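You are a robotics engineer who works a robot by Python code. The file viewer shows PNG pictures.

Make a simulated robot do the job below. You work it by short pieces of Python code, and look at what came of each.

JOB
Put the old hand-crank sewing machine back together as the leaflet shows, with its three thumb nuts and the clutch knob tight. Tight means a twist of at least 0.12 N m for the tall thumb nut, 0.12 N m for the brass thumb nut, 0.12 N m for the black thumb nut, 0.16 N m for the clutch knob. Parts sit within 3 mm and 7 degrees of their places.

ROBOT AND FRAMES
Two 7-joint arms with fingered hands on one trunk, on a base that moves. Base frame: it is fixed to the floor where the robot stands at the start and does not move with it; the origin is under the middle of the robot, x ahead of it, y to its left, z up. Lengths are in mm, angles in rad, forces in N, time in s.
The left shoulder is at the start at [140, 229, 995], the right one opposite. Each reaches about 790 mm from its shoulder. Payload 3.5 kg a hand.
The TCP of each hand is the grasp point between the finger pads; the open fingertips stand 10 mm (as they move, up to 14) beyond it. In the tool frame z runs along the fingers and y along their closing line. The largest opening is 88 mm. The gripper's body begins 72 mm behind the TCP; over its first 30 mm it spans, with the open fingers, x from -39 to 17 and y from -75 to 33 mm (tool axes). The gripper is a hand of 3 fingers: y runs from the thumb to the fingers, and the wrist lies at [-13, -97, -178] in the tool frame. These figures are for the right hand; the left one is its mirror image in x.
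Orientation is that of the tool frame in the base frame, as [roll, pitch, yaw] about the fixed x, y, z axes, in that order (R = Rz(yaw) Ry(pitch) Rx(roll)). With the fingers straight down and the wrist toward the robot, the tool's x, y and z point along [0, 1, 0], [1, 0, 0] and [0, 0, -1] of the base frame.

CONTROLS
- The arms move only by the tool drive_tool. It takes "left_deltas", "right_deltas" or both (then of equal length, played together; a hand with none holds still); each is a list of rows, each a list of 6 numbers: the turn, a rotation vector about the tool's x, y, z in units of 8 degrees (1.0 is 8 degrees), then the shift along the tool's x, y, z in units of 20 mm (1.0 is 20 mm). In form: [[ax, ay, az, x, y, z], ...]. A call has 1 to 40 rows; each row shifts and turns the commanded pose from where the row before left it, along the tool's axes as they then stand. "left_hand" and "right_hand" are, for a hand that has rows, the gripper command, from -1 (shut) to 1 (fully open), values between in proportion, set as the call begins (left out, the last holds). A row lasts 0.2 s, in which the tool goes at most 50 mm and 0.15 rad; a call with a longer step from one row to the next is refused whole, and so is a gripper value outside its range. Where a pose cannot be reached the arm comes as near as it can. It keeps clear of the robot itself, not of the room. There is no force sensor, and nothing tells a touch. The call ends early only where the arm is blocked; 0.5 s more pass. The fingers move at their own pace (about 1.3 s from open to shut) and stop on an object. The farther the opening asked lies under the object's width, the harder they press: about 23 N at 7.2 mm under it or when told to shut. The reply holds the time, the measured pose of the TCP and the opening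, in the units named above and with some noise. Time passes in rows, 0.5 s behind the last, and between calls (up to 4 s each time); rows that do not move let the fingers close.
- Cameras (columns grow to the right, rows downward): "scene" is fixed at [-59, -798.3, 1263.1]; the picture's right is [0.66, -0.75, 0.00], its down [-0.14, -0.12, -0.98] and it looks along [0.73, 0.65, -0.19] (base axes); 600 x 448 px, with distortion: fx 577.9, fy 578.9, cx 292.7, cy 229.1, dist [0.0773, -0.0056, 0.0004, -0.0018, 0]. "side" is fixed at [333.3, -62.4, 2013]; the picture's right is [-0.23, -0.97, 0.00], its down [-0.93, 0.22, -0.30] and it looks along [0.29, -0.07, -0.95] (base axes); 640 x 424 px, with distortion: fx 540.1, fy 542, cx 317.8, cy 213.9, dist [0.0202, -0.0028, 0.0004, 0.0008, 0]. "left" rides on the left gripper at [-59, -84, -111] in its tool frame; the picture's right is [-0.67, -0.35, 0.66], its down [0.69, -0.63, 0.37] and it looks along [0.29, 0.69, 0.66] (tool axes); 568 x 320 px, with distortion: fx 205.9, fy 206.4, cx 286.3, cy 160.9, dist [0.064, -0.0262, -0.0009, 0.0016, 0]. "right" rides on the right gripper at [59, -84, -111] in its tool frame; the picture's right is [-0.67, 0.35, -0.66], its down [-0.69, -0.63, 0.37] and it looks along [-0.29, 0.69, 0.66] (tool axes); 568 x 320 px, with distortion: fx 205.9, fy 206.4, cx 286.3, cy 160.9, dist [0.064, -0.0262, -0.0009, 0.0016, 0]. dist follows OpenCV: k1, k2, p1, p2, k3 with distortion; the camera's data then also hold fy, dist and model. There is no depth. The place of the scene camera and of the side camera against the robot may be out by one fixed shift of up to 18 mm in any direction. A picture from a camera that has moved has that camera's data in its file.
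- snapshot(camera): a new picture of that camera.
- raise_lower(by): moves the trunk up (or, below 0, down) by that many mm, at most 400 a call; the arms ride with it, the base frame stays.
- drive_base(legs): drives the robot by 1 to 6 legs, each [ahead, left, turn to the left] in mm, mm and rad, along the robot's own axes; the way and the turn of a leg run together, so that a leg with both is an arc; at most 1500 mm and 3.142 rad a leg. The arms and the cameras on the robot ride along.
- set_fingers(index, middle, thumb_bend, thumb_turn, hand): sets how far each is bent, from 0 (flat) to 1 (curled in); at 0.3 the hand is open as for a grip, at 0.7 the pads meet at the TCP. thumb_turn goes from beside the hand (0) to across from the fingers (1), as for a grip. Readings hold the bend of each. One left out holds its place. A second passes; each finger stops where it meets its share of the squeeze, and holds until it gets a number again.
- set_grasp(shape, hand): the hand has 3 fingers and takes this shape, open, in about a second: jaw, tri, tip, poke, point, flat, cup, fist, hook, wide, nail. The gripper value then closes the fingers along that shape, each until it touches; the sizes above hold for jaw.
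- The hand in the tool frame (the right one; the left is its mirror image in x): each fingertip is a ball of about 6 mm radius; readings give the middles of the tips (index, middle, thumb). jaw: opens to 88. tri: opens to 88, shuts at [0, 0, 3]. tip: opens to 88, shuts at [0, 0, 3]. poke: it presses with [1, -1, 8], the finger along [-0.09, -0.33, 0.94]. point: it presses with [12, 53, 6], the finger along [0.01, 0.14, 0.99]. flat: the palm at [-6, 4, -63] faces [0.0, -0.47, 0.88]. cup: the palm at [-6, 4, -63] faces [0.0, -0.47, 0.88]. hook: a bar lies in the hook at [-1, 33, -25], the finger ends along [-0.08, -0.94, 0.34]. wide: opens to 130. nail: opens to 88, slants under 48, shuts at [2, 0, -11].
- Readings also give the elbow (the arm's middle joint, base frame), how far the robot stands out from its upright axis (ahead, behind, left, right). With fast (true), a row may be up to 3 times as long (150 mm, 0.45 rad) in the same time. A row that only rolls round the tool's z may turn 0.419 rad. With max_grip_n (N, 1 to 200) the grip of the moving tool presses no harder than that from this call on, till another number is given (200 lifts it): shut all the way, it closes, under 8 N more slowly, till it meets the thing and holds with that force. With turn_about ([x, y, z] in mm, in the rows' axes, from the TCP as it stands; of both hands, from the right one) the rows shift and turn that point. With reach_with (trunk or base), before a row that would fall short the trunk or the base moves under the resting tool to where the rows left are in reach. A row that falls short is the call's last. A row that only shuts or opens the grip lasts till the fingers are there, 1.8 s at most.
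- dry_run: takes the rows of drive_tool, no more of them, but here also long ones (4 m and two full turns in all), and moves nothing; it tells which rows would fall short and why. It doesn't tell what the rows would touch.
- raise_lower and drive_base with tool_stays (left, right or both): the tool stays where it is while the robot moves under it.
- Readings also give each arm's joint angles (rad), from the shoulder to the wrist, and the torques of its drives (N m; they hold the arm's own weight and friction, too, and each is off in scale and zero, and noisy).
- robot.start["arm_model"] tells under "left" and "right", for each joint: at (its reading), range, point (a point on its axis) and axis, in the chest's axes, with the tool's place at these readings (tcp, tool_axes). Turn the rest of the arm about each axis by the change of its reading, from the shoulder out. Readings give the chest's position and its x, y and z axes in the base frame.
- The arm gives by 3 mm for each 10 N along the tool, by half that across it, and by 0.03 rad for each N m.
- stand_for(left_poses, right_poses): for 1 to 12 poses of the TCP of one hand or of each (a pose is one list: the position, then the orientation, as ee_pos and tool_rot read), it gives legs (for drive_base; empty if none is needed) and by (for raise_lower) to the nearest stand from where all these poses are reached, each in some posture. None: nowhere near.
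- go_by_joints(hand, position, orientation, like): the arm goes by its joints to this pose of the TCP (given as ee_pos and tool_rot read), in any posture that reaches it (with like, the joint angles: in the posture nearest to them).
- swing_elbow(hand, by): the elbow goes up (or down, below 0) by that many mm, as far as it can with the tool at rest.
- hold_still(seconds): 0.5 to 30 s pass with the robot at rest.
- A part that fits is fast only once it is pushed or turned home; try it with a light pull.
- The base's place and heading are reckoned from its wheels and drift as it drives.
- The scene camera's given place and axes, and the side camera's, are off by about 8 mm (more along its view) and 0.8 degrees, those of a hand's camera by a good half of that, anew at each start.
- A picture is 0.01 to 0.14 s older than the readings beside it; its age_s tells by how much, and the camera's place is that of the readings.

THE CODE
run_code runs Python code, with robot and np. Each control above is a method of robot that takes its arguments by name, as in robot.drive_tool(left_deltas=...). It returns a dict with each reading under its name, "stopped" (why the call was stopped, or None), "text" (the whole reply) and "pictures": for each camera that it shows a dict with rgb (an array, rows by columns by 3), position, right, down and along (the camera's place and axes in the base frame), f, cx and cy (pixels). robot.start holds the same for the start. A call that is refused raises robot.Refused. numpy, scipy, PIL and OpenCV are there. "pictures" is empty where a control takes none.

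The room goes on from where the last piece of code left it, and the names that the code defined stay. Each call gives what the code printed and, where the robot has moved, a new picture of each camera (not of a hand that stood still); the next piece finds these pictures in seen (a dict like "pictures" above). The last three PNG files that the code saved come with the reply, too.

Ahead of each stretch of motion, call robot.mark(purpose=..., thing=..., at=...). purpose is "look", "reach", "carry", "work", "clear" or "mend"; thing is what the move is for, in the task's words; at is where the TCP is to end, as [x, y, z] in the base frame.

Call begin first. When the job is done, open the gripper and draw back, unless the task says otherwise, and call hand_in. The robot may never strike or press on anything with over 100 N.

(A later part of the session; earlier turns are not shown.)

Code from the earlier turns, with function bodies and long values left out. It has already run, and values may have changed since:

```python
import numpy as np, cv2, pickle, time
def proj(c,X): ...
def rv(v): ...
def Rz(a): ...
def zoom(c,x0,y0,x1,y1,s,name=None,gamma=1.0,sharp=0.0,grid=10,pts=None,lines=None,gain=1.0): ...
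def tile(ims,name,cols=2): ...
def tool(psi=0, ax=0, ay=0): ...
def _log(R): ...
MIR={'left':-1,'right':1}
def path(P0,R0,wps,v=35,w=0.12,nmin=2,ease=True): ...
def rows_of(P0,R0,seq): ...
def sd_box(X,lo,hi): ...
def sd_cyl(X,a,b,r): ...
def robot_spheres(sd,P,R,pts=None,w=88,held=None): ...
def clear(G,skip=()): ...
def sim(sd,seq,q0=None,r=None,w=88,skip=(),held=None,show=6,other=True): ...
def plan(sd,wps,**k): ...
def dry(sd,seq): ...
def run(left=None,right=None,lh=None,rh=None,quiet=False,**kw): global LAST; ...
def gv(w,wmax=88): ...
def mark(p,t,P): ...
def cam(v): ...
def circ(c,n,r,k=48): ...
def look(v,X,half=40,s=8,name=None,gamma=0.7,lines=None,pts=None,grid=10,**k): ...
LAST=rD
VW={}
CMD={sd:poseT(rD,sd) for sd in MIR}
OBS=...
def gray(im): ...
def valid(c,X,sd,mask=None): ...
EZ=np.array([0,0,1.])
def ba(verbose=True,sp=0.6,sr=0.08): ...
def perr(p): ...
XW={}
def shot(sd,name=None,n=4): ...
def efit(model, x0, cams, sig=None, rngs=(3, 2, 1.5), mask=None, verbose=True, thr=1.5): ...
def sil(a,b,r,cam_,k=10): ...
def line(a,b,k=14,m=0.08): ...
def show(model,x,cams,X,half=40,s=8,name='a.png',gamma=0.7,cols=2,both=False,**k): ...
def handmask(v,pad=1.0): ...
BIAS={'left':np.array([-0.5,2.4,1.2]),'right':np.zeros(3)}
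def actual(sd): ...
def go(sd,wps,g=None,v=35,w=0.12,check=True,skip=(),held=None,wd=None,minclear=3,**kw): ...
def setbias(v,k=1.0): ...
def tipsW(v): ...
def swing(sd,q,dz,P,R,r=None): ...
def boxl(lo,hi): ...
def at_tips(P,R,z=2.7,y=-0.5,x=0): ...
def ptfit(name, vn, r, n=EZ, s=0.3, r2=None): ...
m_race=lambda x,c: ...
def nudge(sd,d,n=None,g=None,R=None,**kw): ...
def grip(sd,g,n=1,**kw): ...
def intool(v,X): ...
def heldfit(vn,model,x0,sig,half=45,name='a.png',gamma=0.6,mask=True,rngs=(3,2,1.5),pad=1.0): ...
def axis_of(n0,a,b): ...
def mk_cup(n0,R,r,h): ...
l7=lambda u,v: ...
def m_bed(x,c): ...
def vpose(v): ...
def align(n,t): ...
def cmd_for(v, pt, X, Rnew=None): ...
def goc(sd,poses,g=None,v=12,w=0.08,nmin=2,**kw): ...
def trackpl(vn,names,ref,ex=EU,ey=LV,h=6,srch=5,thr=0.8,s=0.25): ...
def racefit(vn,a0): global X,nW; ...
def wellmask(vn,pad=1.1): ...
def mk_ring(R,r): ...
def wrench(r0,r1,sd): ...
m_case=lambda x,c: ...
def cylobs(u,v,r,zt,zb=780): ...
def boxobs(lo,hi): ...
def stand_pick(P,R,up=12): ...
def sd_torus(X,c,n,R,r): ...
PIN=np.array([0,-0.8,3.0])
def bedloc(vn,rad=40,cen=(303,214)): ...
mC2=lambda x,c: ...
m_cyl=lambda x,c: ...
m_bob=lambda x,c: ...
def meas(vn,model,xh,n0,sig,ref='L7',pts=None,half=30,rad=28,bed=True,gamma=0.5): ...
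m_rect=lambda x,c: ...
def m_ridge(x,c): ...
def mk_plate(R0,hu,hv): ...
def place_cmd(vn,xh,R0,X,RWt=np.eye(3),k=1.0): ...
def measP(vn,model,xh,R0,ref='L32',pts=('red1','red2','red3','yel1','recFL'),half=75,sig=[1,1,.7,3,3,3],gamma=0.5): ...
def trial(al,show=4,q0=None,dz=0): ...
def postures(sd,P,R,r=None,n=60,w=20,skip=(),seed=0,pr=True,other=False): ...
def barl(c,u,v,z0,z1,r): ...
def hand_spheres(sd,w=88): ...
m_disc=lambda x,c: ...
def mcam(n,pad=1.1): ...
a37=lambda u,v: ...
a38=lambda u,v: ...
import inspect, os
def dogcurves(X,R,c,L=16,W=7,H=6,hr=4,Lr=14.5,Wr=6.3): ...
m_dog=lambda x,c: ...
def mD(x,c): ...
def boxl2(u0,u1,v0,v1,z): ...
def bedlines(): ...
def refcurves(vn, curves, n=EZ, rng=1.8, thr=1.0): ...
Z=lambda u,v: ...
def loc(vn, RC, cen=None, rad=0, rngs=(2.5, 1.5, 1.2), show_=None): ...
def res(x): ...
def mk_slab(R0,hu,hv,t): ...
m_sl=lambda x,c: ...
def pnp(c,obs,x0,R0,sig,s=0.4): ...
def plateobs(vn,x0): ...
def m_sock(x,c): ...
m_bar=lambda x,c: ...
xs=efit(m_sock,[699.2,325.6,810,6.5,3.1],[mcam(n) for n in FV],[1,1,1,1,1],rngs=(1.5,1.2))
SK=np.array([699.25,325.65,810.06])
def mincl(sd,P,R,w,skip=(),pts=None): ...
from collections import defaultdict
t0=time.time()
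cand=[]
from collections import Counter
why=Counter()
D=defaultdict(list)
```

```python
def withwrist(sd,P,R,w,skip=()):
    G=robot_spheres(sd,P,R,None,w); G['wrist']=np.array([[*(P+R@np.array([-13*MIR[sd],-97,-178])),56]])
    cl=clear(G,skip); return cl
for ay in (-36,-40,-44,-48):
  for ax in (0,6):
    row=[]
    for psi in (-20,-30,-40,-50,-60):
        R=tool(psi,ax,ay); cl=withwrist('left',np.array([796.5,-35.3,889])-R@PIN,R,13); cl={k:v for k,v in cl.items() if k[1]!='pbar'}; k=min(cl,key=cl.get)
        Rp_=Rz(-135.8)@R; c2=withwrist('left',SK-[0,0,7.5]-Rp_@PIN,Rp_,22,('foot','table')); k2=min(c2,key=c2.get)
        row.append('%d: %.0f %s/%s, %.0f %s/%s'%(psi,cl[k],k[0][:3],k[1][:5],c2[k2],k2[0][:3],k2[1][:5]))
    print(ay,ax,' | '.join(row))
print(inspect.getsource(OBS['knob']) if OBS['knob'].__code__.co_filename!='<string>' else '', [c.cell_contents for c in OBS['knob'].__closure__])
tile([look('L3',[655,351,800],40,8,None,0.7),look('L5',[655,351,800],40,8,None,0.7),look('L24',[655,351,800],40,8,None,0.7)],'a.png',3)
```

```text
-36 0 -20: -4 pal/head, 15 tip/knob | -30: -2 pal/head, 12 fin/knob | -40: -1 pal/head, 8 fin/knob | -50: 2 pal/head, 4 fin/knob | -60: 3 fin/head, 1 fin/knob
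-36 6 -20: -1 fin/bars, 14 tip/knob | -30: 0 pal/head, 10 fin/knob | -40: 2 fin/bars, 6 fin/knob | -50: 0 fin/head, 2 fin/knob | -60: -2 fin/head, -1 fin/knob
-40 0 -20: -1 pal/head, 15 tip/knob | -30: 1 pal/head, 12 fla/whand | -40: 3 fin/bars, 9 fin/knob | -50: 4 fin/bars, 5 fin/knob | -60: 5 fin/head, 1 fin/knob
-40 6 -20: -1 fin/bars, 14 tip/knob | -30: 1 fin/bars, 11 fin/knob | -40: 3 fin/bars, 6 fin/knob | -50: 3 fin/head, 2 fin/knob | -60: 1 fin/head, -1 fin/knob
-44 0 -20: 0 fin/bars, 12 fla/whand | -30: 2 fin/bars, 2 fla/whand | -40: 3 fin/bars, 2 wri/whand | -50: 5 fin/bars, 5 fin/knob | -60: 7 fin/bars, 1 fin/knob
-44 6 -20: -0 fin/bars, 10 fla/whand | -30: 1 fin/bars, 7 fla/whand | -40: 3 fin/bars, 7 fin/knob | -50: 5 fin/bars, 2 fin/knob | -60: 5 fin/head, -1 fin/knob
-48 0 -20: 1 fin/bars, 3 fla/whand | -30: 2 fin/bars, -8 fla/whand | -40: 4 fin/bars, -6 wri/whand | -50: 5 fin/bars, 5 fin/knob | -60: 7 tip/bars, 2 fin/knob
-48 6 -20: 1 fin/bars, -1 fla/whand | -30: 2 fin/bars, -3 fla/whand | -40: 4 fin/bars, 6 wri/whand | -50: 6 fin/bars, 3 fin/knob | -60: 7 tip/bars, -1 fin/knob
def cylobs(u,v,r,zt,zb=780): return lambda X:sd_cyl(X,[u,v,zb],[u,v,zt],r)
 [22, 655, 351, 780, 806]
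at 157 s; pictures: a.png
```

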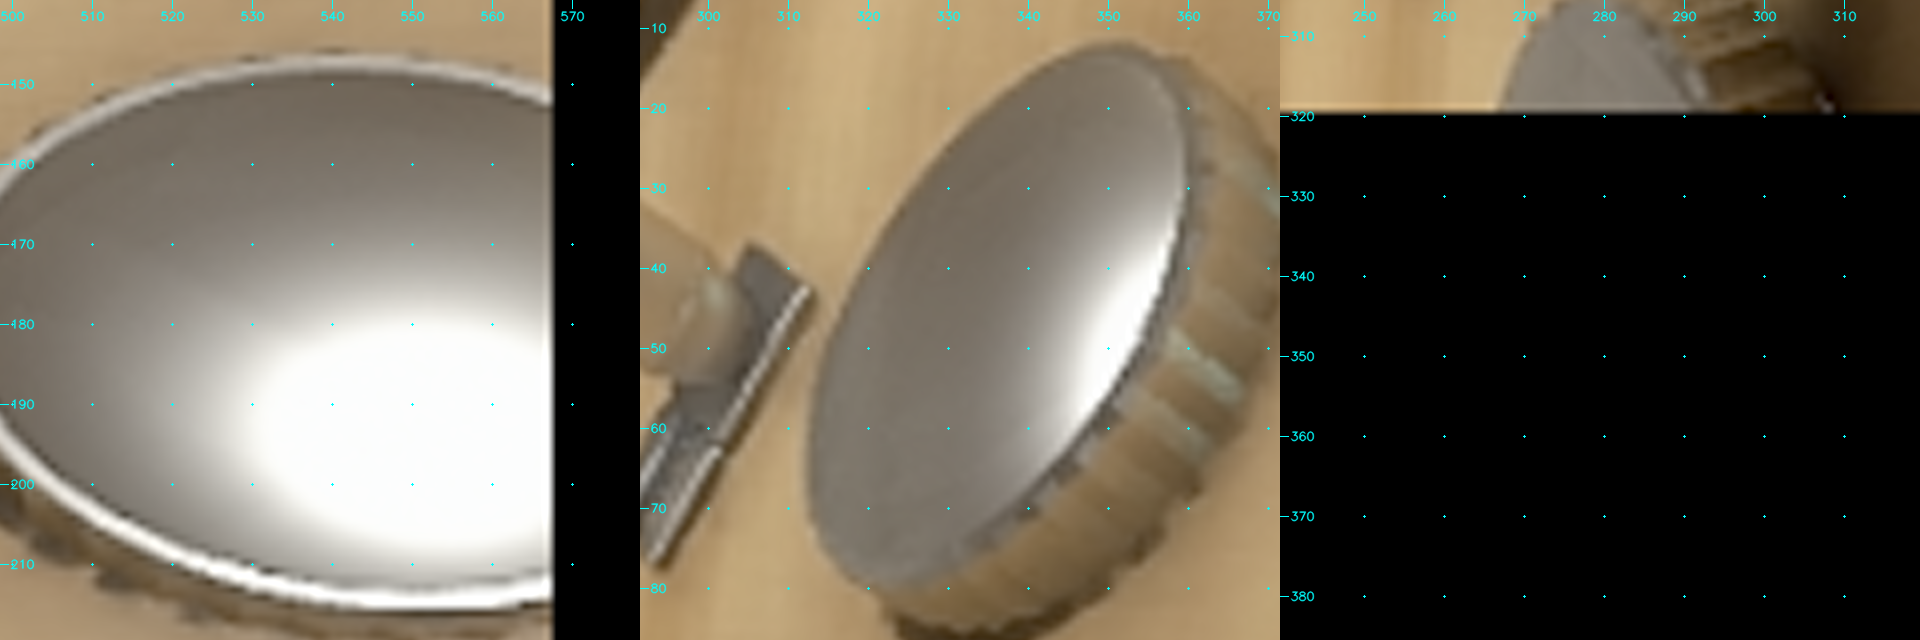

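```python
XH=np.array([808,206.5,850.]); ims=[]; nm=[]
for n in VW:
    c=cam(n)
    if (XH-c['position'])@c['along']<20 or not valid(c,np.array([XH+[0,0,15],XH-[0,0,30]]),None).all(): continue
    p=proj(c,XH).round().astype(int)
    if VW[n]['sd'] in MIR and handmask(n,1.0)[p[1],p[0]]: continue
    nm.append((n,round(np.linalg.norm(XH-c['position']))))
print(nm)
print([c.cell_contents for c in OBS['whandle'].__closure__] if OBS['whandle'].__closure__ else OBS['whandle'](np.array([[808,206.5,880.],[830,206.5,850]])))
for n in ['L3','L5','L15','L23','C4','L1']:
    c=cam(n); h=int(np.clip(50*c['f']/((XH-c['position'])@c['along']),22,70)); ims.append(look(c,XH-[0,0,10],h,300/h,None,0.7,[circ([808,206.5,862],EZ,9),circ([808,206.5,820],EZ,9)]))
tile(ims,'a.png',3)
```

```text
[('L0', 693), ('R0', 574), ('L1', 488), ('L2', 465), ('S0', 1270), ('C0', 1215), ('S1', 1270), ('S2', 1270), ('C2', 1215), ('Ct', 1215), ('L15', 178), ('L16', 172), ('C3', 1215), ('S3', 1270), ('C4', 1215)]
[14. 14.]
at 157 s; pictures: a.png
```

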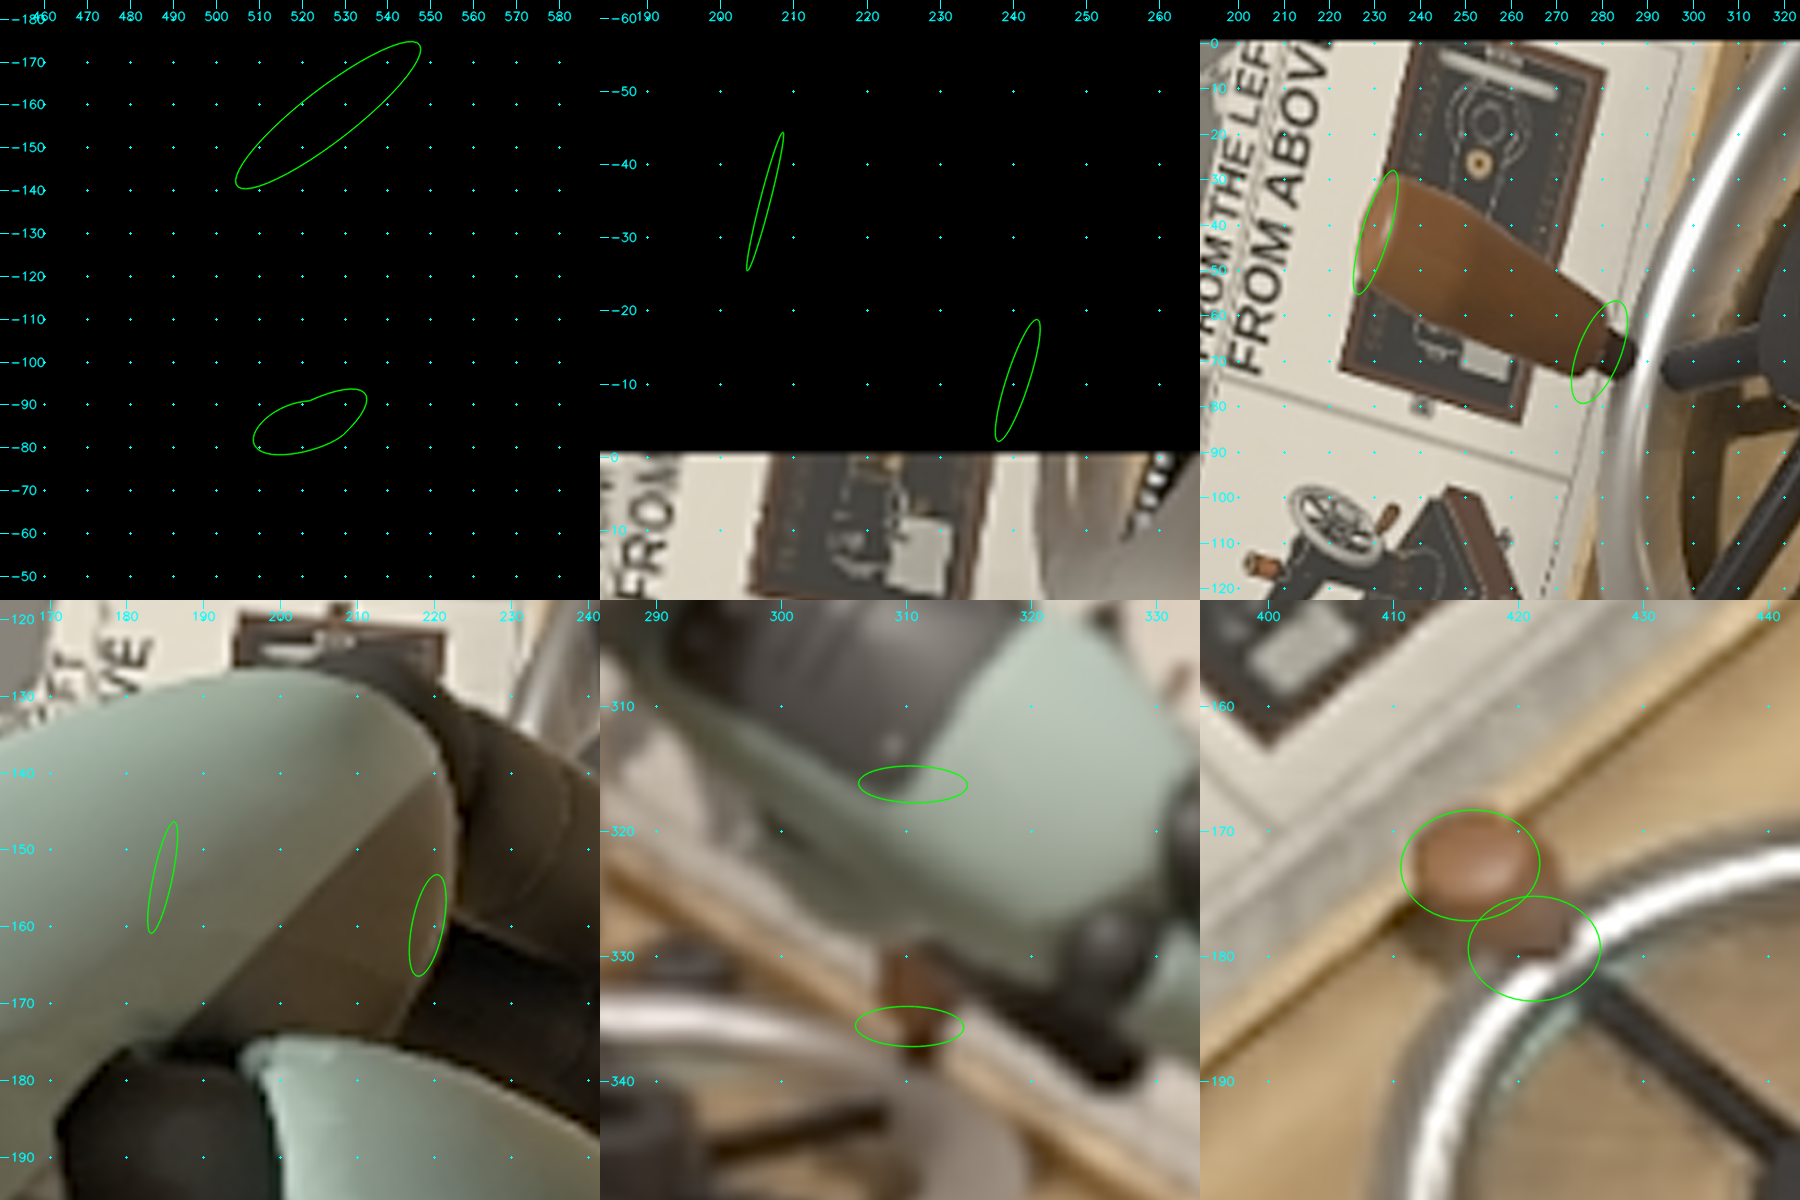

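```python
RFp=tool(-48,2,-44); RFg=Rz(-135.8)@RFp
Xg=SK-[0,0,7.5]; Ph=Xg+[0,0,24]-RFg@PIN
BIAS['left']=np.array([-2,0,2.5])
for wps in ([([705,120,935],tool(-110,0,20)),([695,270,900],tool(-160,1,-20)),(Ph,RFg)],
            [([700,150,935],tool(-130,0,30)),([695,300,900],tool(-175,1,-10)),(Ph,RFg)],
            [([700,150,935],tool(-100,0,-10)),([695,300,890],tool(-150,1,-40)),(Ph,RFg)]):
    s_=plan('left',[(np.array(p)-BIAS['left'],R_) for p,R_ in wps],v=40,w=0.13)
    q,wo,Q=sim('left',[(p+BIAS['left'],R_) for p,R_ in s_],w=26,show=5); print(Q[::3]); print(robot.dry_run(left_deltas=rows_of(*CMD['left'],s_))['text'][:600])
o=postures('left',Xg-RFg@PIN,RFg,w=24,skip=('foot',),n=60)
```

```text
left 20 rows ikerr 0.1 q [ 1.25  0.7  -1.66  1.4   2.56 -2.52 -0.92] elbow [ 635.  377. 1106.] | tips/foot 10@19, upper/chest 12@16, fingers/foot 15@19, tips/knob 18@19, fingers/knob 20@19
[[ 0.7   0.49 -0.97  2.12  0.63 -1.41  0.14]
 [ 0.82  0.87 -0.87  2.19  1.35 -1.18 -0.25]
 [ 0.94  1.05 -0.9   2.02  2.05 -1.29 -0.75]
 [ 1.08  1.05 -1.04  1.82  2.43 -1.69 -0.91]
 [ 1.21  0.98 -1.24  1.63  2.67 -2.08 -0.96]
 [ 1.29  0.87 -1.46  1.52  2.73 -2.36 -0.95]
 [ 1.26  0.72 -1.63  1.42  2.59 -2.5  -0.93]]
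every row is in reach
left fingertips at the last pose, as now bent (base frame): [[738.0, 93.0, 825.0], [754.0, 48.0, 852.0], [796.0, 67.0, 827.0]]
left 21 rows ikerr 0.2 q [ 1.35  0.68 -1.82  1.39  2.53 -2.32 -1.07] elbow [ 646.  365. 1127.] | tips/foot 10@20, upper/chest 11@18, fingers/foot 15@20, tips/knob 18@20, fingers/knob 20@20
[[ 0.7   0.49 -0.98  2.12  0.6  -1.38  0.12]
 [ 0.83  0.93 -0.97  2.23  1.17 -0.97 -0.38]
 [ 0.95  1.19 -1.03  2.09  2.07 -0.93 -1.28]
 [ 1.08  1.21 -1.11  1.91  2.45 -1.43 -1.43]
 [ 1.22  1.16 -1.29  1.75  2.61 -1.87 -1.43]
 [ 1.33  1.03 -1.49  1.64  2.65 -2.16 -1.36]
 [ 1.36  0.81 -1.72  1.51  2.55 -2.28 -1.14]]
every row is in reach
left fingertips at the last pose, as now bent (base frame): [[738.0, 93.0, 825.0], [755.0, 48.0, 852.0], [796.0, 67.0, 827.0]]
left 22 rows ikerr 36.5 q [ 1.33  0.69 -1.77  1.39  2.53 -2.37 -1.04] elbow [ 643.  368. 1122.] | tips/foot 10@21, upper/chest 10@15, fingers/foot 15@21, tips/knob 18@21, fingers/knob 20@21
[[ 0.7   0.45 -0.96  2.1   0.64 -1.45  0.17]
 [ 0.8   0.7  -0.8   2.13  1.35 -1.46  0.06]
 [ 0.87  0.86 -0.75  1.95  1.99 -1.52 -0.17]
 [ 0.98  0.91 -0.86  1.7   2.47 -1.85 -0.34]
 [ 1.11  0.91 -1.08  1.48  2.78 -2.25 -0.44]
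 [ 1.55  0.88 -1.94  1.36  2.83 -1.96 -1.06]
 [ 1.4   0.75 -1.78  1.35  2.76 -2.33 -0.97]
 [ 1.33  0.69 -1.77  1.39  2.53 -2.37 -1.04]]
every row is in reach
left fingertips at the last pose, as now bent (base frame): [[738.0, 93.0, 826.0], [755.0, 48.0, 852.0], [796.0, 67.0, 827.0]]
 hand: [(('fingers', 'knob'), 5), (('tips', 'knob'), 7), (('tips', 'table'), 9), (('fingers', 'table'), 12)]
   [ 1.2   0.66 -1.64  1.32  2.48 -2.48 -0.98] lim 0.38 clr 12 ('upper', 'chest') [ 632.  369. 1088.]
   [ 1.19  0.66 -1.62  1.32 -2.65  2.52  0.19] lim 0.21 clr 12 ('upper', 'chest') [ 630.  371. 1084.]
   [ 1.33  0.63 -1.85  1.32 -2.28  2.24  0.38] lim 0.58 clr 11 ('upper', 'chest') [ 646.  354. 1114.]
   [ 1.51  0.55 -2.17  1.31 -1.85  1.93  0.51] lim 0.39 clr 10 ('upper', 'chest') [ 662.  319. 1150.]
   [ 1.66  0.38 -2.51  1.3  -1.41  1.64  0.53] lim 0.05 clr 9 ('upper', 'chest') [ 670.  267. 1178.]
at 157 s; pictures: scene, side
```

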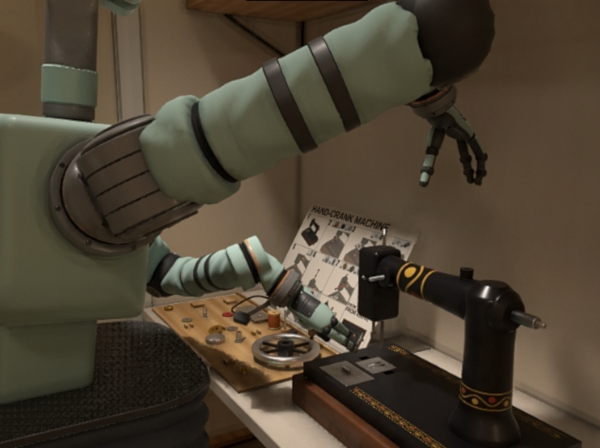

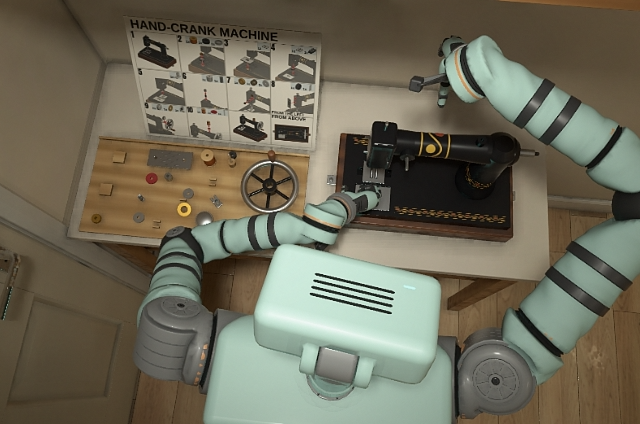

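```python
mark('reach','presser foot',Xg-RFg@PIN)
r=go('left',[([700,150,935],tool(-130,0,30)),([695,300,900],tool(-175,1,-10)),(Xg+[0,0,20]-RFg@PIN,RFg)],g=gv(25),v=40,w=0.13,wd=26)
shot('left','L69',6)
c=mcam('L69'); x=efit(m_sock,xs,[c],[2,2,1,.01,.01]); print(tipsW('L69')-x[:3])
zoom(c,0,0,568,320,3,'a.png',0.7,grid=50,lines=[proj(c,l) for l in m_sock(x,c)]);
```

```text
left 21 rows ikerr 0.2 q [ 1.34  0.68 -1.81  1.38  2.52 -2.32 -1.08] elbow [ 645.  364. 1124.] | tips/foot 7@20, fingers/foot 11@20, upper/chest 11@17, tips/knob 14@20
NOTE ["left joints allow a turn about the tool's z of: [2.618, -5.061]"]
left P [699.1 323.6 824.2] err [-1.1 -0.   2. ] rot [ 0.2 -0.2 -0.1] w 26.9 q [ 1.34  0.68 -1.8   1.41  2.52 -2.33 -1.05] elb [ 645.  369. 1125.] stop None
L69 ee-cmd [-1.1 -0.   2. ] cam-cmd [-0.9 -0.4  2.2] rot [ 0.1  -0.28 -0.18]
fit [700.23 324.97 809.86   6.48   3.16] +- [0.51 0.36 0.95 0.01 0.01] n 32 med px 0.12
[[-19.88   2.22  11.02]
 [ -2.49 -34.12  37.62]
 [ 17.74  -2.01  13.29]]
at 161 s; pictures: scene, left, side, a.png
```

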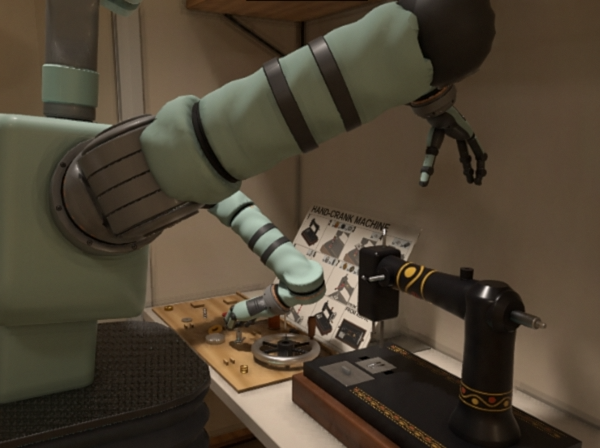

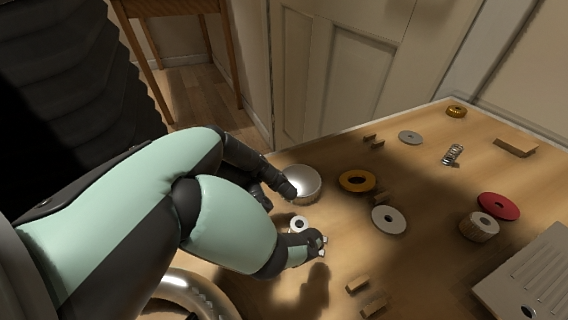

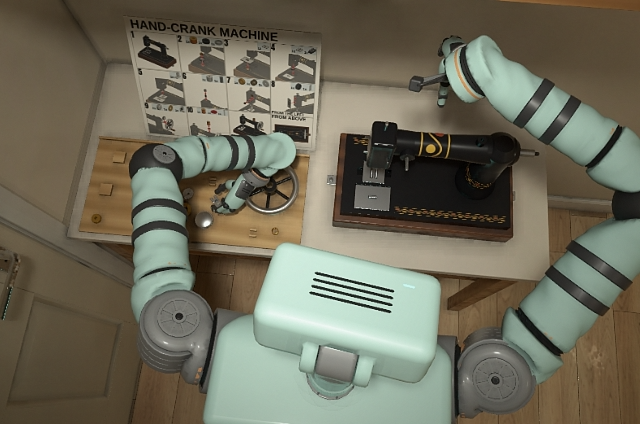

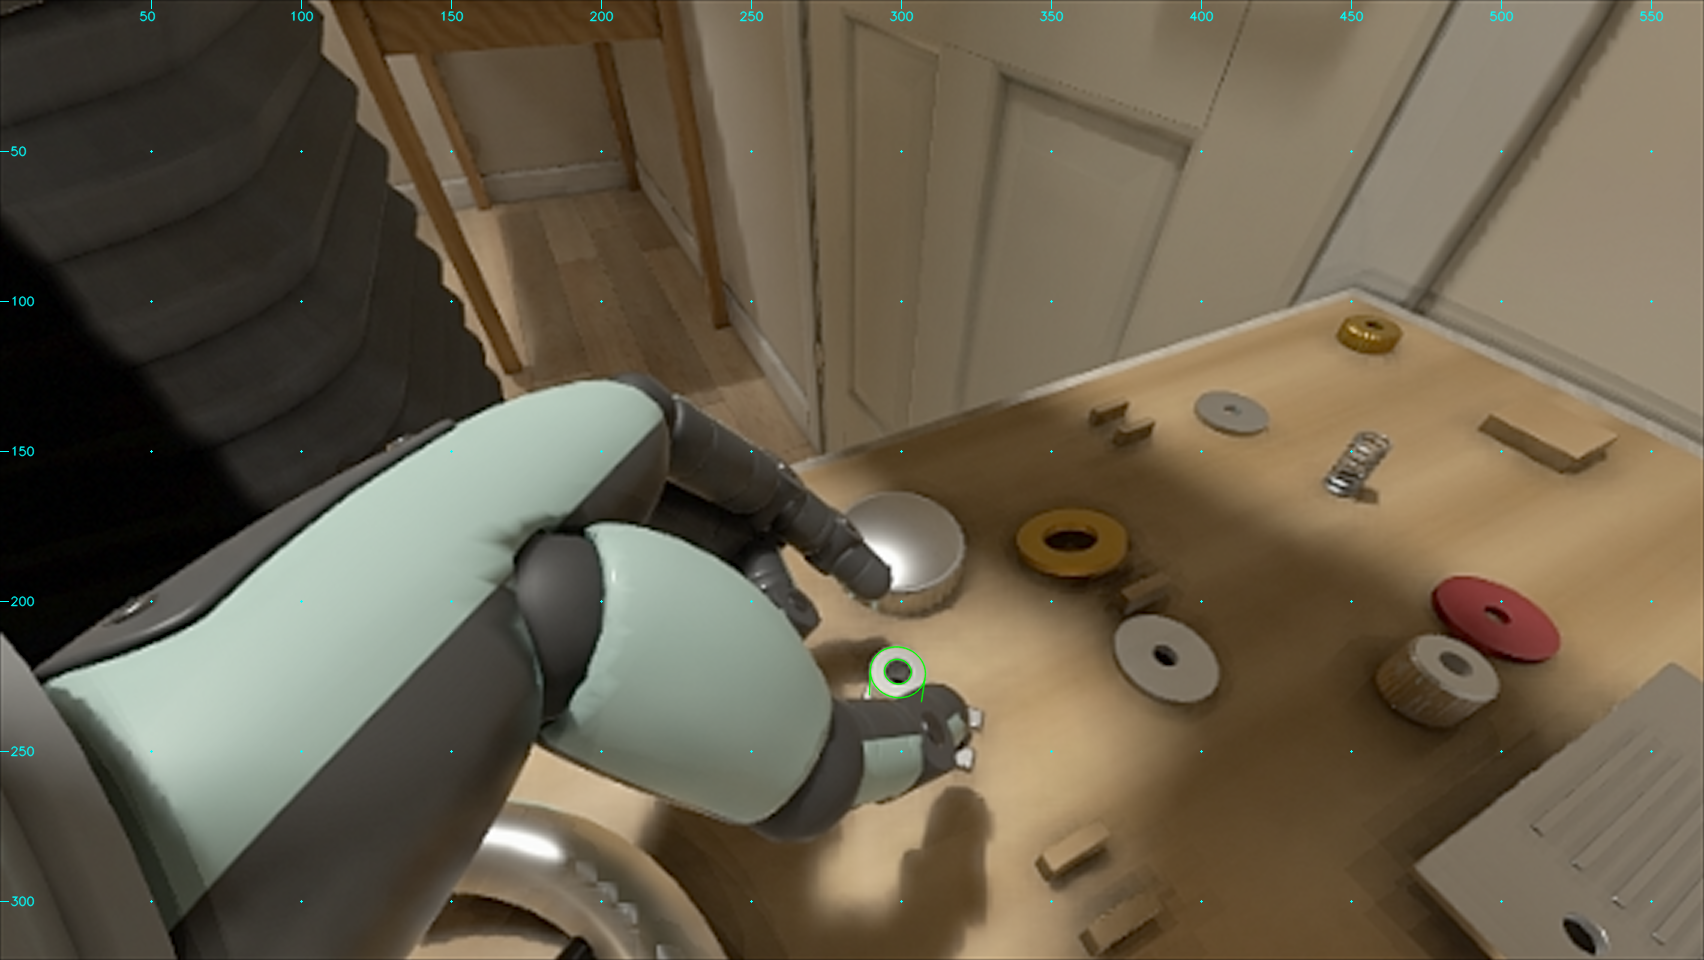

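```python
XW['sock']=xs[:3].copy()
for n in ['L16','L15','L3','L5','L4','L69']: ptfit('sock',n,6.48,r2=3.16)
ptfit('felt','L69',14.3,r2=3.0); ptfit('discA','L69',12.94,r2=3.1)
ba(False); perr('sock'); print(VW['L69']['dP']); SK=XW['sock'].copy()
print(tipsW('L69')-SK)
pc=cmd_for('L69',PIN,SK-[0,0,7.5],RFg)
s_=plan('left',[pc],v=8,nmin=3)
P,R=vpose('L69'); b=P-CMD['left'][0]
sim('left',[(p+b,R_) for p,R_ in s_],w=27,skip=('foot',))
r0=LAST; r=run(left=s_)
shot('left','L70',6); print(wrench(r0,r,'left'))
ptfit('sock','L70',6.48,r2=3.16); ptfit('felt','L70',14.3,r2=3.0); ptfit('discA','L70',12.94,r2=3.1); ba(False); print(tipsW('L70')-XW['sock'])
zoom(cam('L70'),250,160,350,260,8,'a.png',0.7);
```

```text
sock [699.5 325.5 809.8] +- [0.2 0.2 0.4] {'L16': [-0.0, -0.1], 'L15': [-0.0, -0.1], 'L3': [-0.1, 0.1], 'L5': [0.0, -0.1], 'L4': [0.1, -0.0], 'L69': [0.0, -0.2]}
[-0.51  0.28 -0.04]
[[-19.67   1.96  11.07]
 [ -2.3  -34.36  37.69]
 [ 17.94  -2.28  13.34]]
left 4 rows ikerr 0.2 q [ 1.29  0.64 -1.78  1.31  2.48 -2.33 -1.1 ] elbow [ 641.  360. 1104.] | fingers/knob 4@3, tips/knob 6@2, tips/table 8@3, fingers/table 12@3, wrist/whandle 13@3, upper/chest 13@0
NOTE ["left joints allow a turn about the tool's z of: [2.618, -5.061]"]
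left P [697.9 323.8 804.7] err [-2.1  0.3  2.4] rot [ 0.1 -0.4  0.1] w 26.9 q [ 1.29  0.65 -1.78  1.34  2.47 -2.31 -1.08] elb [ 642.  365. 1105.] stop None
L70 ee-cmd [-2.1  0.3  2.4] cam-cmd [-1.4  0.2  2.2] rot [ 0.19 -0.47  0.05]
[-0.13 -0.5   0.88]
[[-20.21   1.9   -8.16]
 [ -2.53 -34.32  18.41]
 [ 17.44  -2.07  -5.94]]
at 162 s; pictures: scene, left, side, a.png
```

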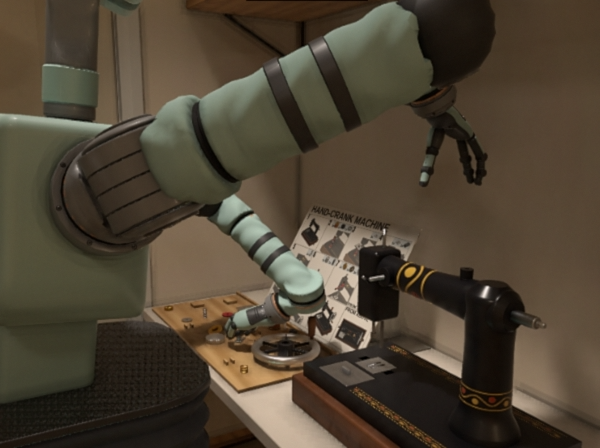

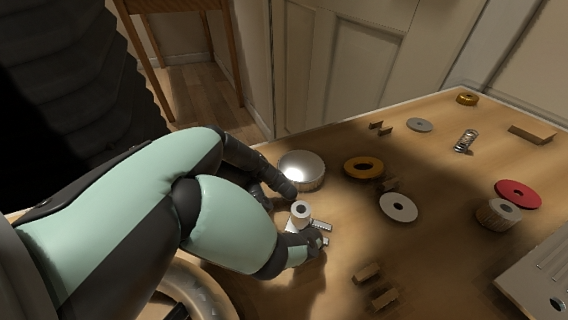

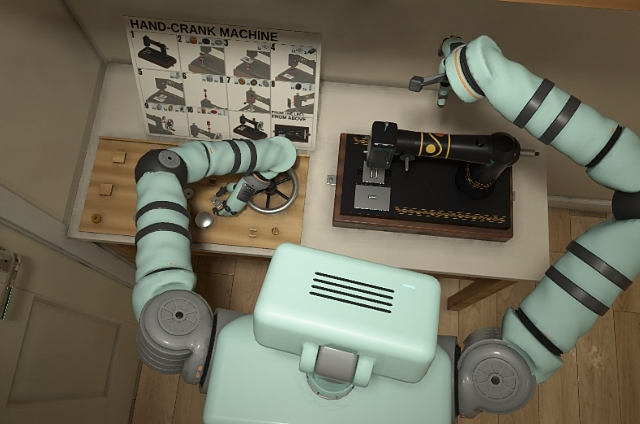

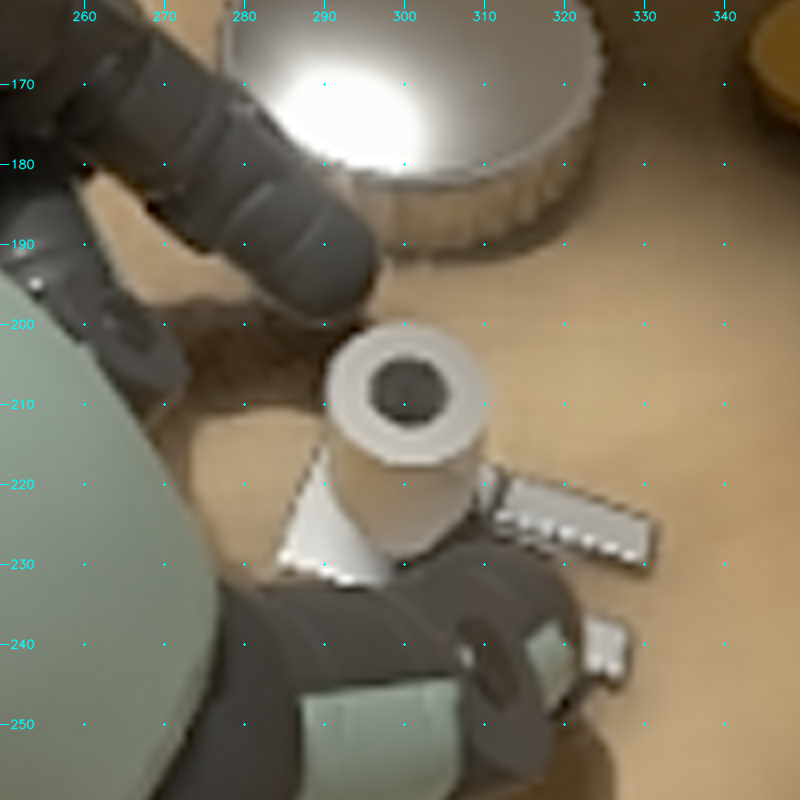

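```python
r=grip('left',-1,4,max_grip_n=14); OBS.pop('foot',None)
shot('left','L71',6); ptfit('felt','L71',14.3,r2=3.0); ptfit('discA','L71',12.94,r2=3.1); ba(False)
P,R=vpose('L71'); R0f=R.T@Rz(44.2)
def mF(x,c):
    R=rv(np.radians(x[3:6]))@R0f; P=lambda a,b,h:x[:3]+R@np.array([a,b,h]); n=R[:,2]; h=-19.4
    return [circ(x[:3],n,6.48,48),circ(x[:3],n,3.16,24)]+sil(x[:3],x[:3]-15*n,6.48,c,8)+[line(P(9,7.6,h),P(21,7.6,h),8),line(P(9,2.2,h),P(21,2.2,h),8),line(P(21.2,2.2,h),P(21.2,7.6,h),5),line(P(21.2,-2.2,h),P(21.2,-7.6,h),5),line(P(-8.7,-7.6,h),P(-8.7,4,h),8),line(P(-8.7,-7.6,h),P(0,-7.6,h),6)]
xh=heldfit('L71',mF,np.r_[R.T@(XW['sock']-P),0,0,0],[1,1,1,3,3,3],half=35,rngs=(2.5,1.5,1.2),pad=0.9)
print((np.array(r['left_fingertips'])-xh[:3])@R0f,np.degrees(_log(R@rv(np.radians(xh[3:]))@R0f)))
```

```text
NOTE ["left joints allow a turn about the tool's z of: [2.618, -5.061]"]
left P [698.1 324.  804.7] err [-1.9  0.6  2.4] rot [ 0.1 -0.4  0.1] w 9.9 q [ 1.29  0.65 -1.78  1.34  2.47 -2.31 -1.08] elb [ 642.  365. 1105.] stop None
tips [[-1.7, 8.0, 2.9], [7.1, -3.1, -45.5], [-0.1, -10.8, 2.0]] [0.69, 0.98, 0.64, 1.0]
L71 ee-cmd [-1.9  0.6  2.4] cam-cmd [-1.3  0.5  2.2] rot [ 0.18 -0.52  0.04]
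fit [-4.49 -1.04 -2.28 -2.73 -1.36 -2.22] +- [0.36 0.45 0.69 0.85 0.82 1.74] n 76 med px 0.10
[[ -4.59   7.76  -5.92]
 [-28.16 -26.18  22.99]
 [  6.36  -7.62  -5.84]] [ 1.35 -0.21 47.73]
at 164 s; pictures: scene, left, side, a.png
```

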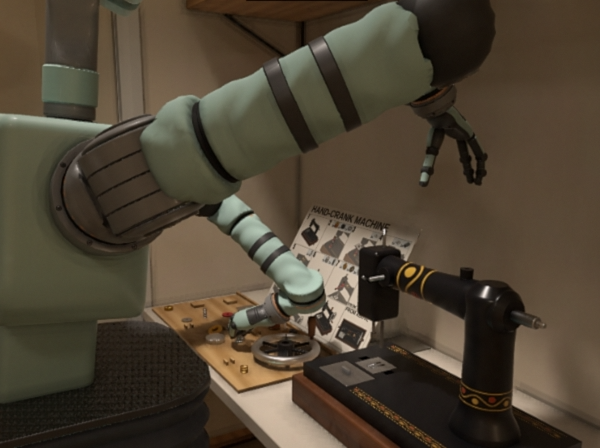

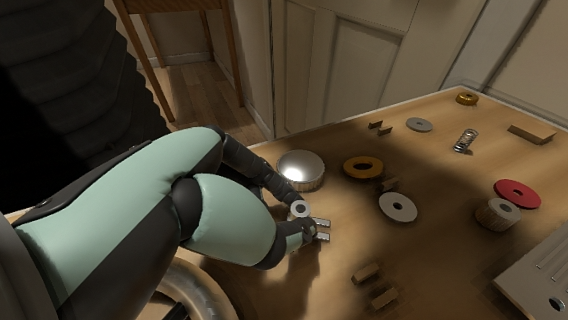

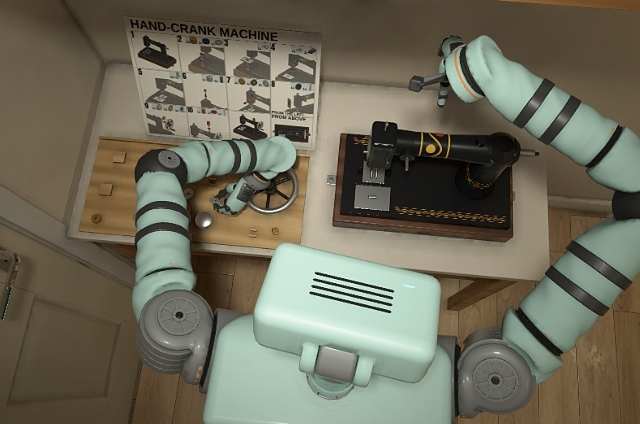

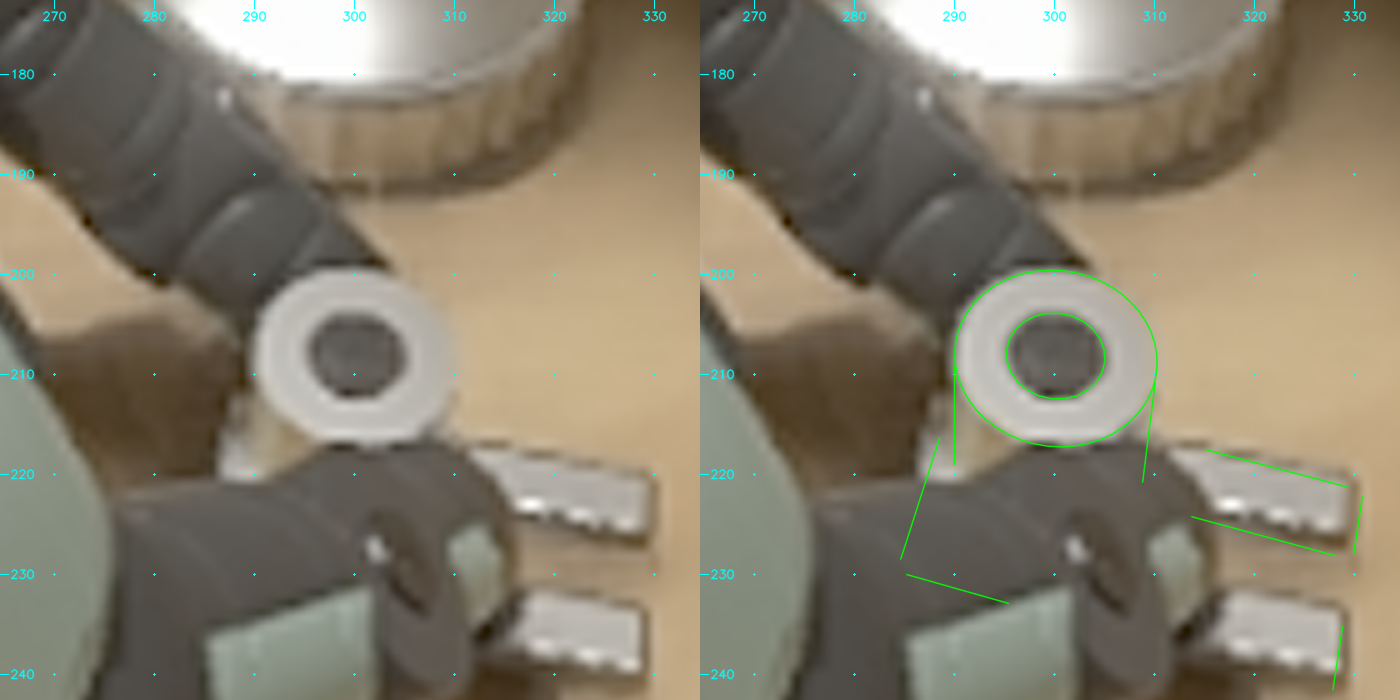

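```python
def footcurves(X,R,c,wo=7.6,wi=2.2,L=21.2,h=-19.4,full=True):
    P=lambda a,b,h:X+R@np.array([a,b,h]); n=R[:,2]
    return [circ(X,n,6.48,48),circ(X,n,3.16,24)]+[line(P(a0,b,h),P(L,b,h),8) for a0,b in ((10,wo),(13,-wi))]+[line(P(L,wi,h),P(L,wo,h),6),line(P(L,-wi,h),P(L,-wo,h),6)]+sil(X,X-12*n,6.48,c,8)[:2]
m_=lambda x,c:footcurves(XW['sock'],Rz(x[0]),c,*x[1:])
xt=efit(m_,[44.2,7.6,2.2,21.2,-19.4],[mcam(n,0.9) for n in ('L70','L3','L69')],[2,.5,.5,1,.5],rngs=(2,1.5,1.2))
show(m_,xt,[cam('L70'),cam('L3')],XW['sock']-[-3,-3,10],35,10,'b.png',0.7)
mF=lambda x,c:footcurves(x[:3],rv(np.radians(x[3:6]))@R0f,c,*xt[1:])
x0=np.r_[xh[:3],R.T@[0,0,7]]
xh=heldfit('L71',mF,x0,[1,1,1,3,3,3],half=35,rngs=(2.5,1.5,1.2),pad=0.85)
print((np.array(LAST['left_fingertips'])-xh[:3])@R0f,np.degrees(_log(R@rv(np.radians(xh[3:]))@R0f)),P+R@xh[:3])
```

```text
fit [ 43.12   7.68   2.63  21.28 -19.79] +- [0.92 0.28 0.31 0.18 0.21] n 299 med px 0.07
fit [-4.47 -1.02 -2.23 -3.99 -0.73 -5.54] +- [0.36 0.45 0.69 0.79 0.77 1.94] n 90 med px 0.17
[[ -4.59   7.73  -5.87]
 [-28.16 -26.21  23.03]
 [  6.36  -7.65  -5.8 ]] [ 0.03 -1.16 50.97] [699.51 325.65 809.42]
at 164 s; pictures: b.png, a.png
```

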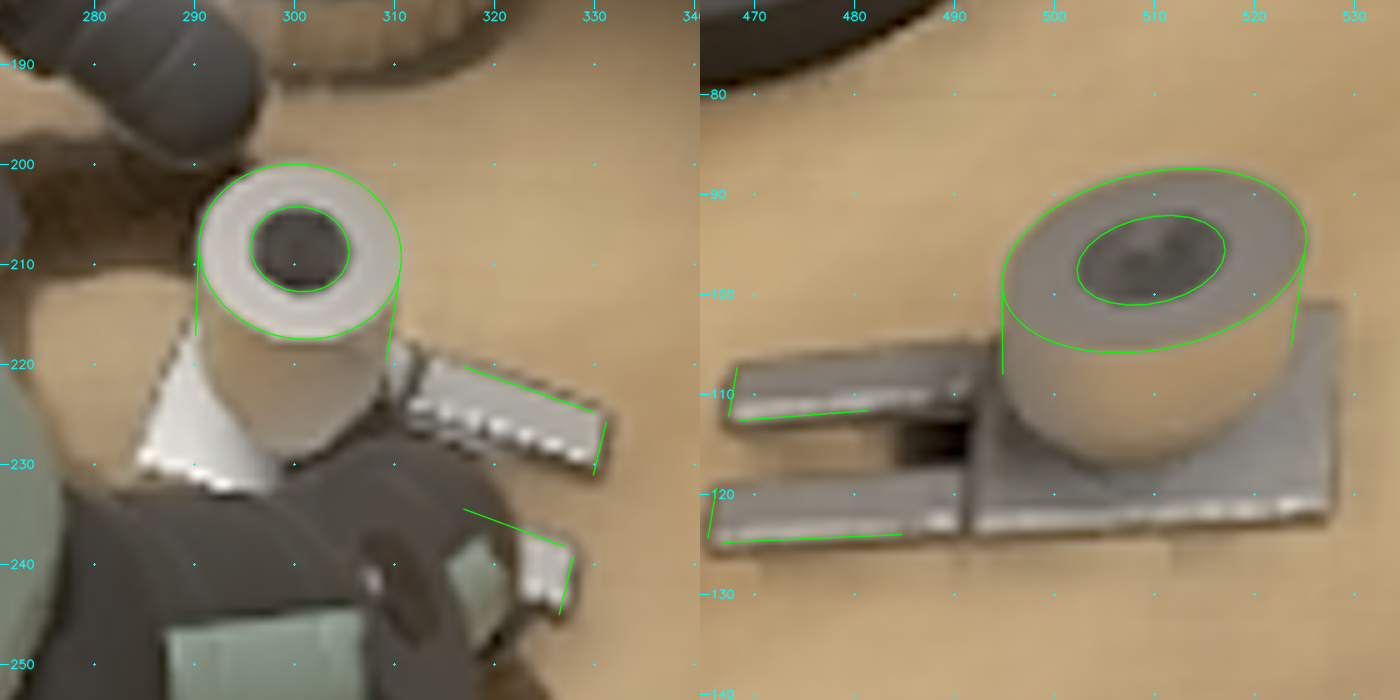

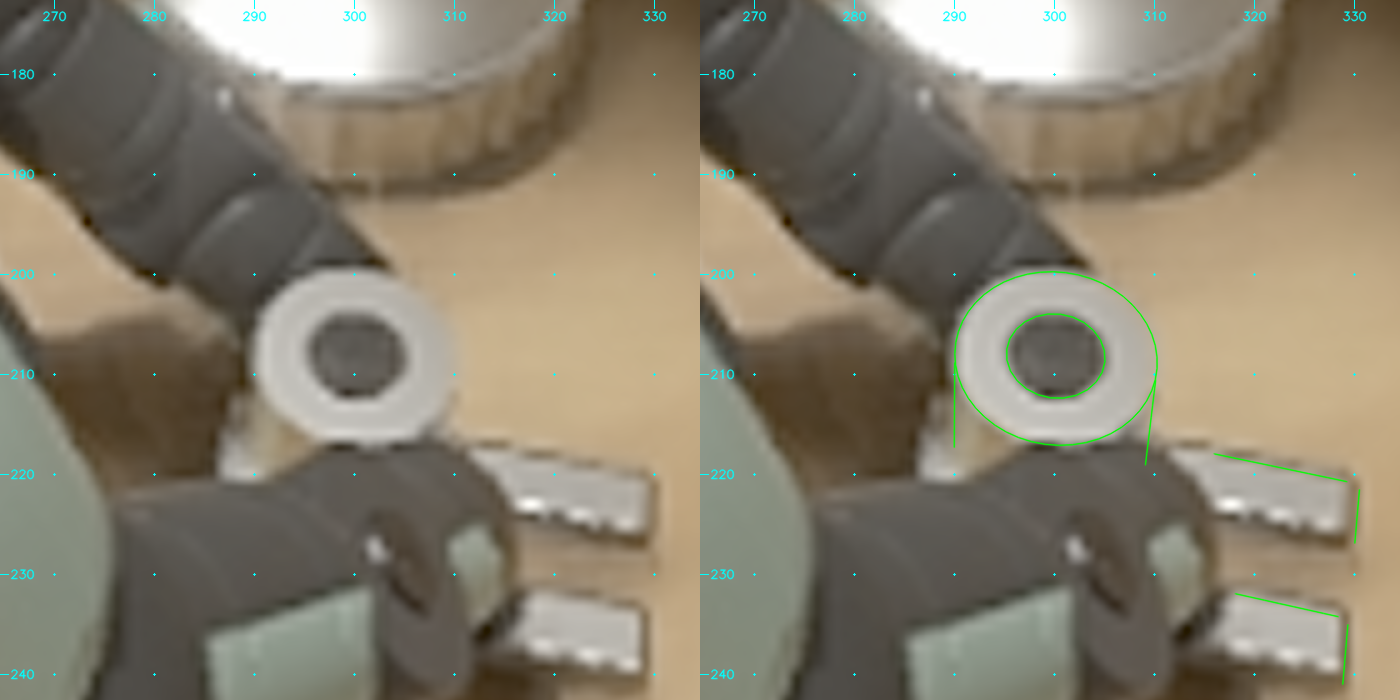

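```python
RH=rv(np.radians(xh[3:]))@R0f
heldF=np.array([[*(xh[:3]+RH@np.array(p[:3])),p[3]] for p in [(0,0,-6,6.5),(0,0,-14,6.5),(18,5,-21,3),(18,-5,-21,3),(-6,5,-21,3),(-6,-5,-21,3),(6,5,-21,3),(6,-5,-21,3)]])
Rg=vpose('L71')[1]; RFp=Rz(129)@Rg; print(np.degrees(_log(RFp@RH@Rz(180))))
db=np.array([np.cos(np.radians(45)),np.sin(np.radians(45)),0])
X1=np.array([796.5,-35.3,881.0])+12*db
at=lambda X,R:(np.array(X,float)-R@xh[:3],R)
BIAS['left']=np.array([-1.5,0.3,2.3])
wps=[at(SK+[0,0,45],Rg),at([715,250,900],Rz(50)@Rg),at([775,110,905],Rz(105)@Rg),at([815,15,890],RFp),at(X1,RFp)]
s_=plan('left',[(p-BIAS['left'],R_) for p,R_ in wps],v=32,w=0.125)
q,wo,Q=sim('left',[(p+BIAS['left'],R_) for p,R_ in s_],w=13,held=heldF,show=12); print(Q[::3]); dry('left',s_)
s2=path(*wps[-1],[at([796.5,-35.3,881],RFp),at([796.5,-35.3,897],RFp)],v=5)
q,wo,Q=sim('left',s2,q0=q,w=13,show=8)
```

```text
[ 0.46  1.03 -0.03]
left 22 rows ikerr 75.1 q [ 1.02  0.21 -0.59  0.88  2.   -1.47  0.14] elbow [ 616.  266. 1022.] | held/bed 3@21, upper/chest 12@4, tips/bed 14@21, fingers/bed 17@21, held/pbar 18@21, tips/knob 19@0, held/table 19@0, fingers/knob 19@0, fingers/pbar 19@21, tips/pbar 21@21, held/knob 21@0, palm/head 24@21
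[[ 1.34  0.67 -1.8   1.38  2.53 -2.34 -1.07]
 [ 1.46  0.71 -1.85  1.33  2.81 -2.33 -0.96]
 [ 1.38  0.76 -1.63  1.13  2.83 -2.23 -0.8 ]
 [ 1.28  0.75 -1.48  0.97  2.83 -2.07 -0.65]
 [ 1.08  0.5  -0.78  0.86  2.83 -2.54  0.05]
 [ 1.04  0.43 -0.61  0.87  2.52 -2.16  0.08]
 [ 1.03  0.32 -0.55  0.86  2.17 -1.69  0.1 ]
 [ 1.02  0.21 -0.59  0.88  2.   -1.47  0.14]]
dry: left hand would fall short: row 5, 6, 7, 8, 9, 10, 11, 12, 13, 14, 15, 16 (row 5: joint 5 at its end (1 is at the shoulder); short by 6.0 mm and 0.052 rad; another posture of the arm reaches the last pose; with reach_with the robot looks for a place from which the rows are in reach)
left 7 rows ikerr 0.1 q [ 1.01  0.23 -0.61  0.98  1.98 -1.46  0.22] elbow [ 615.  272. 1021.] | tips/pbar 4@6, fingers/pbar 4@6, fingers/bars 5@6, tips/bars 5@6, fingers/head 7@6, palm/head 13@5, tips/bed 14@0, upper/chest 15@0
at 164 s; pictures: scene, side
```

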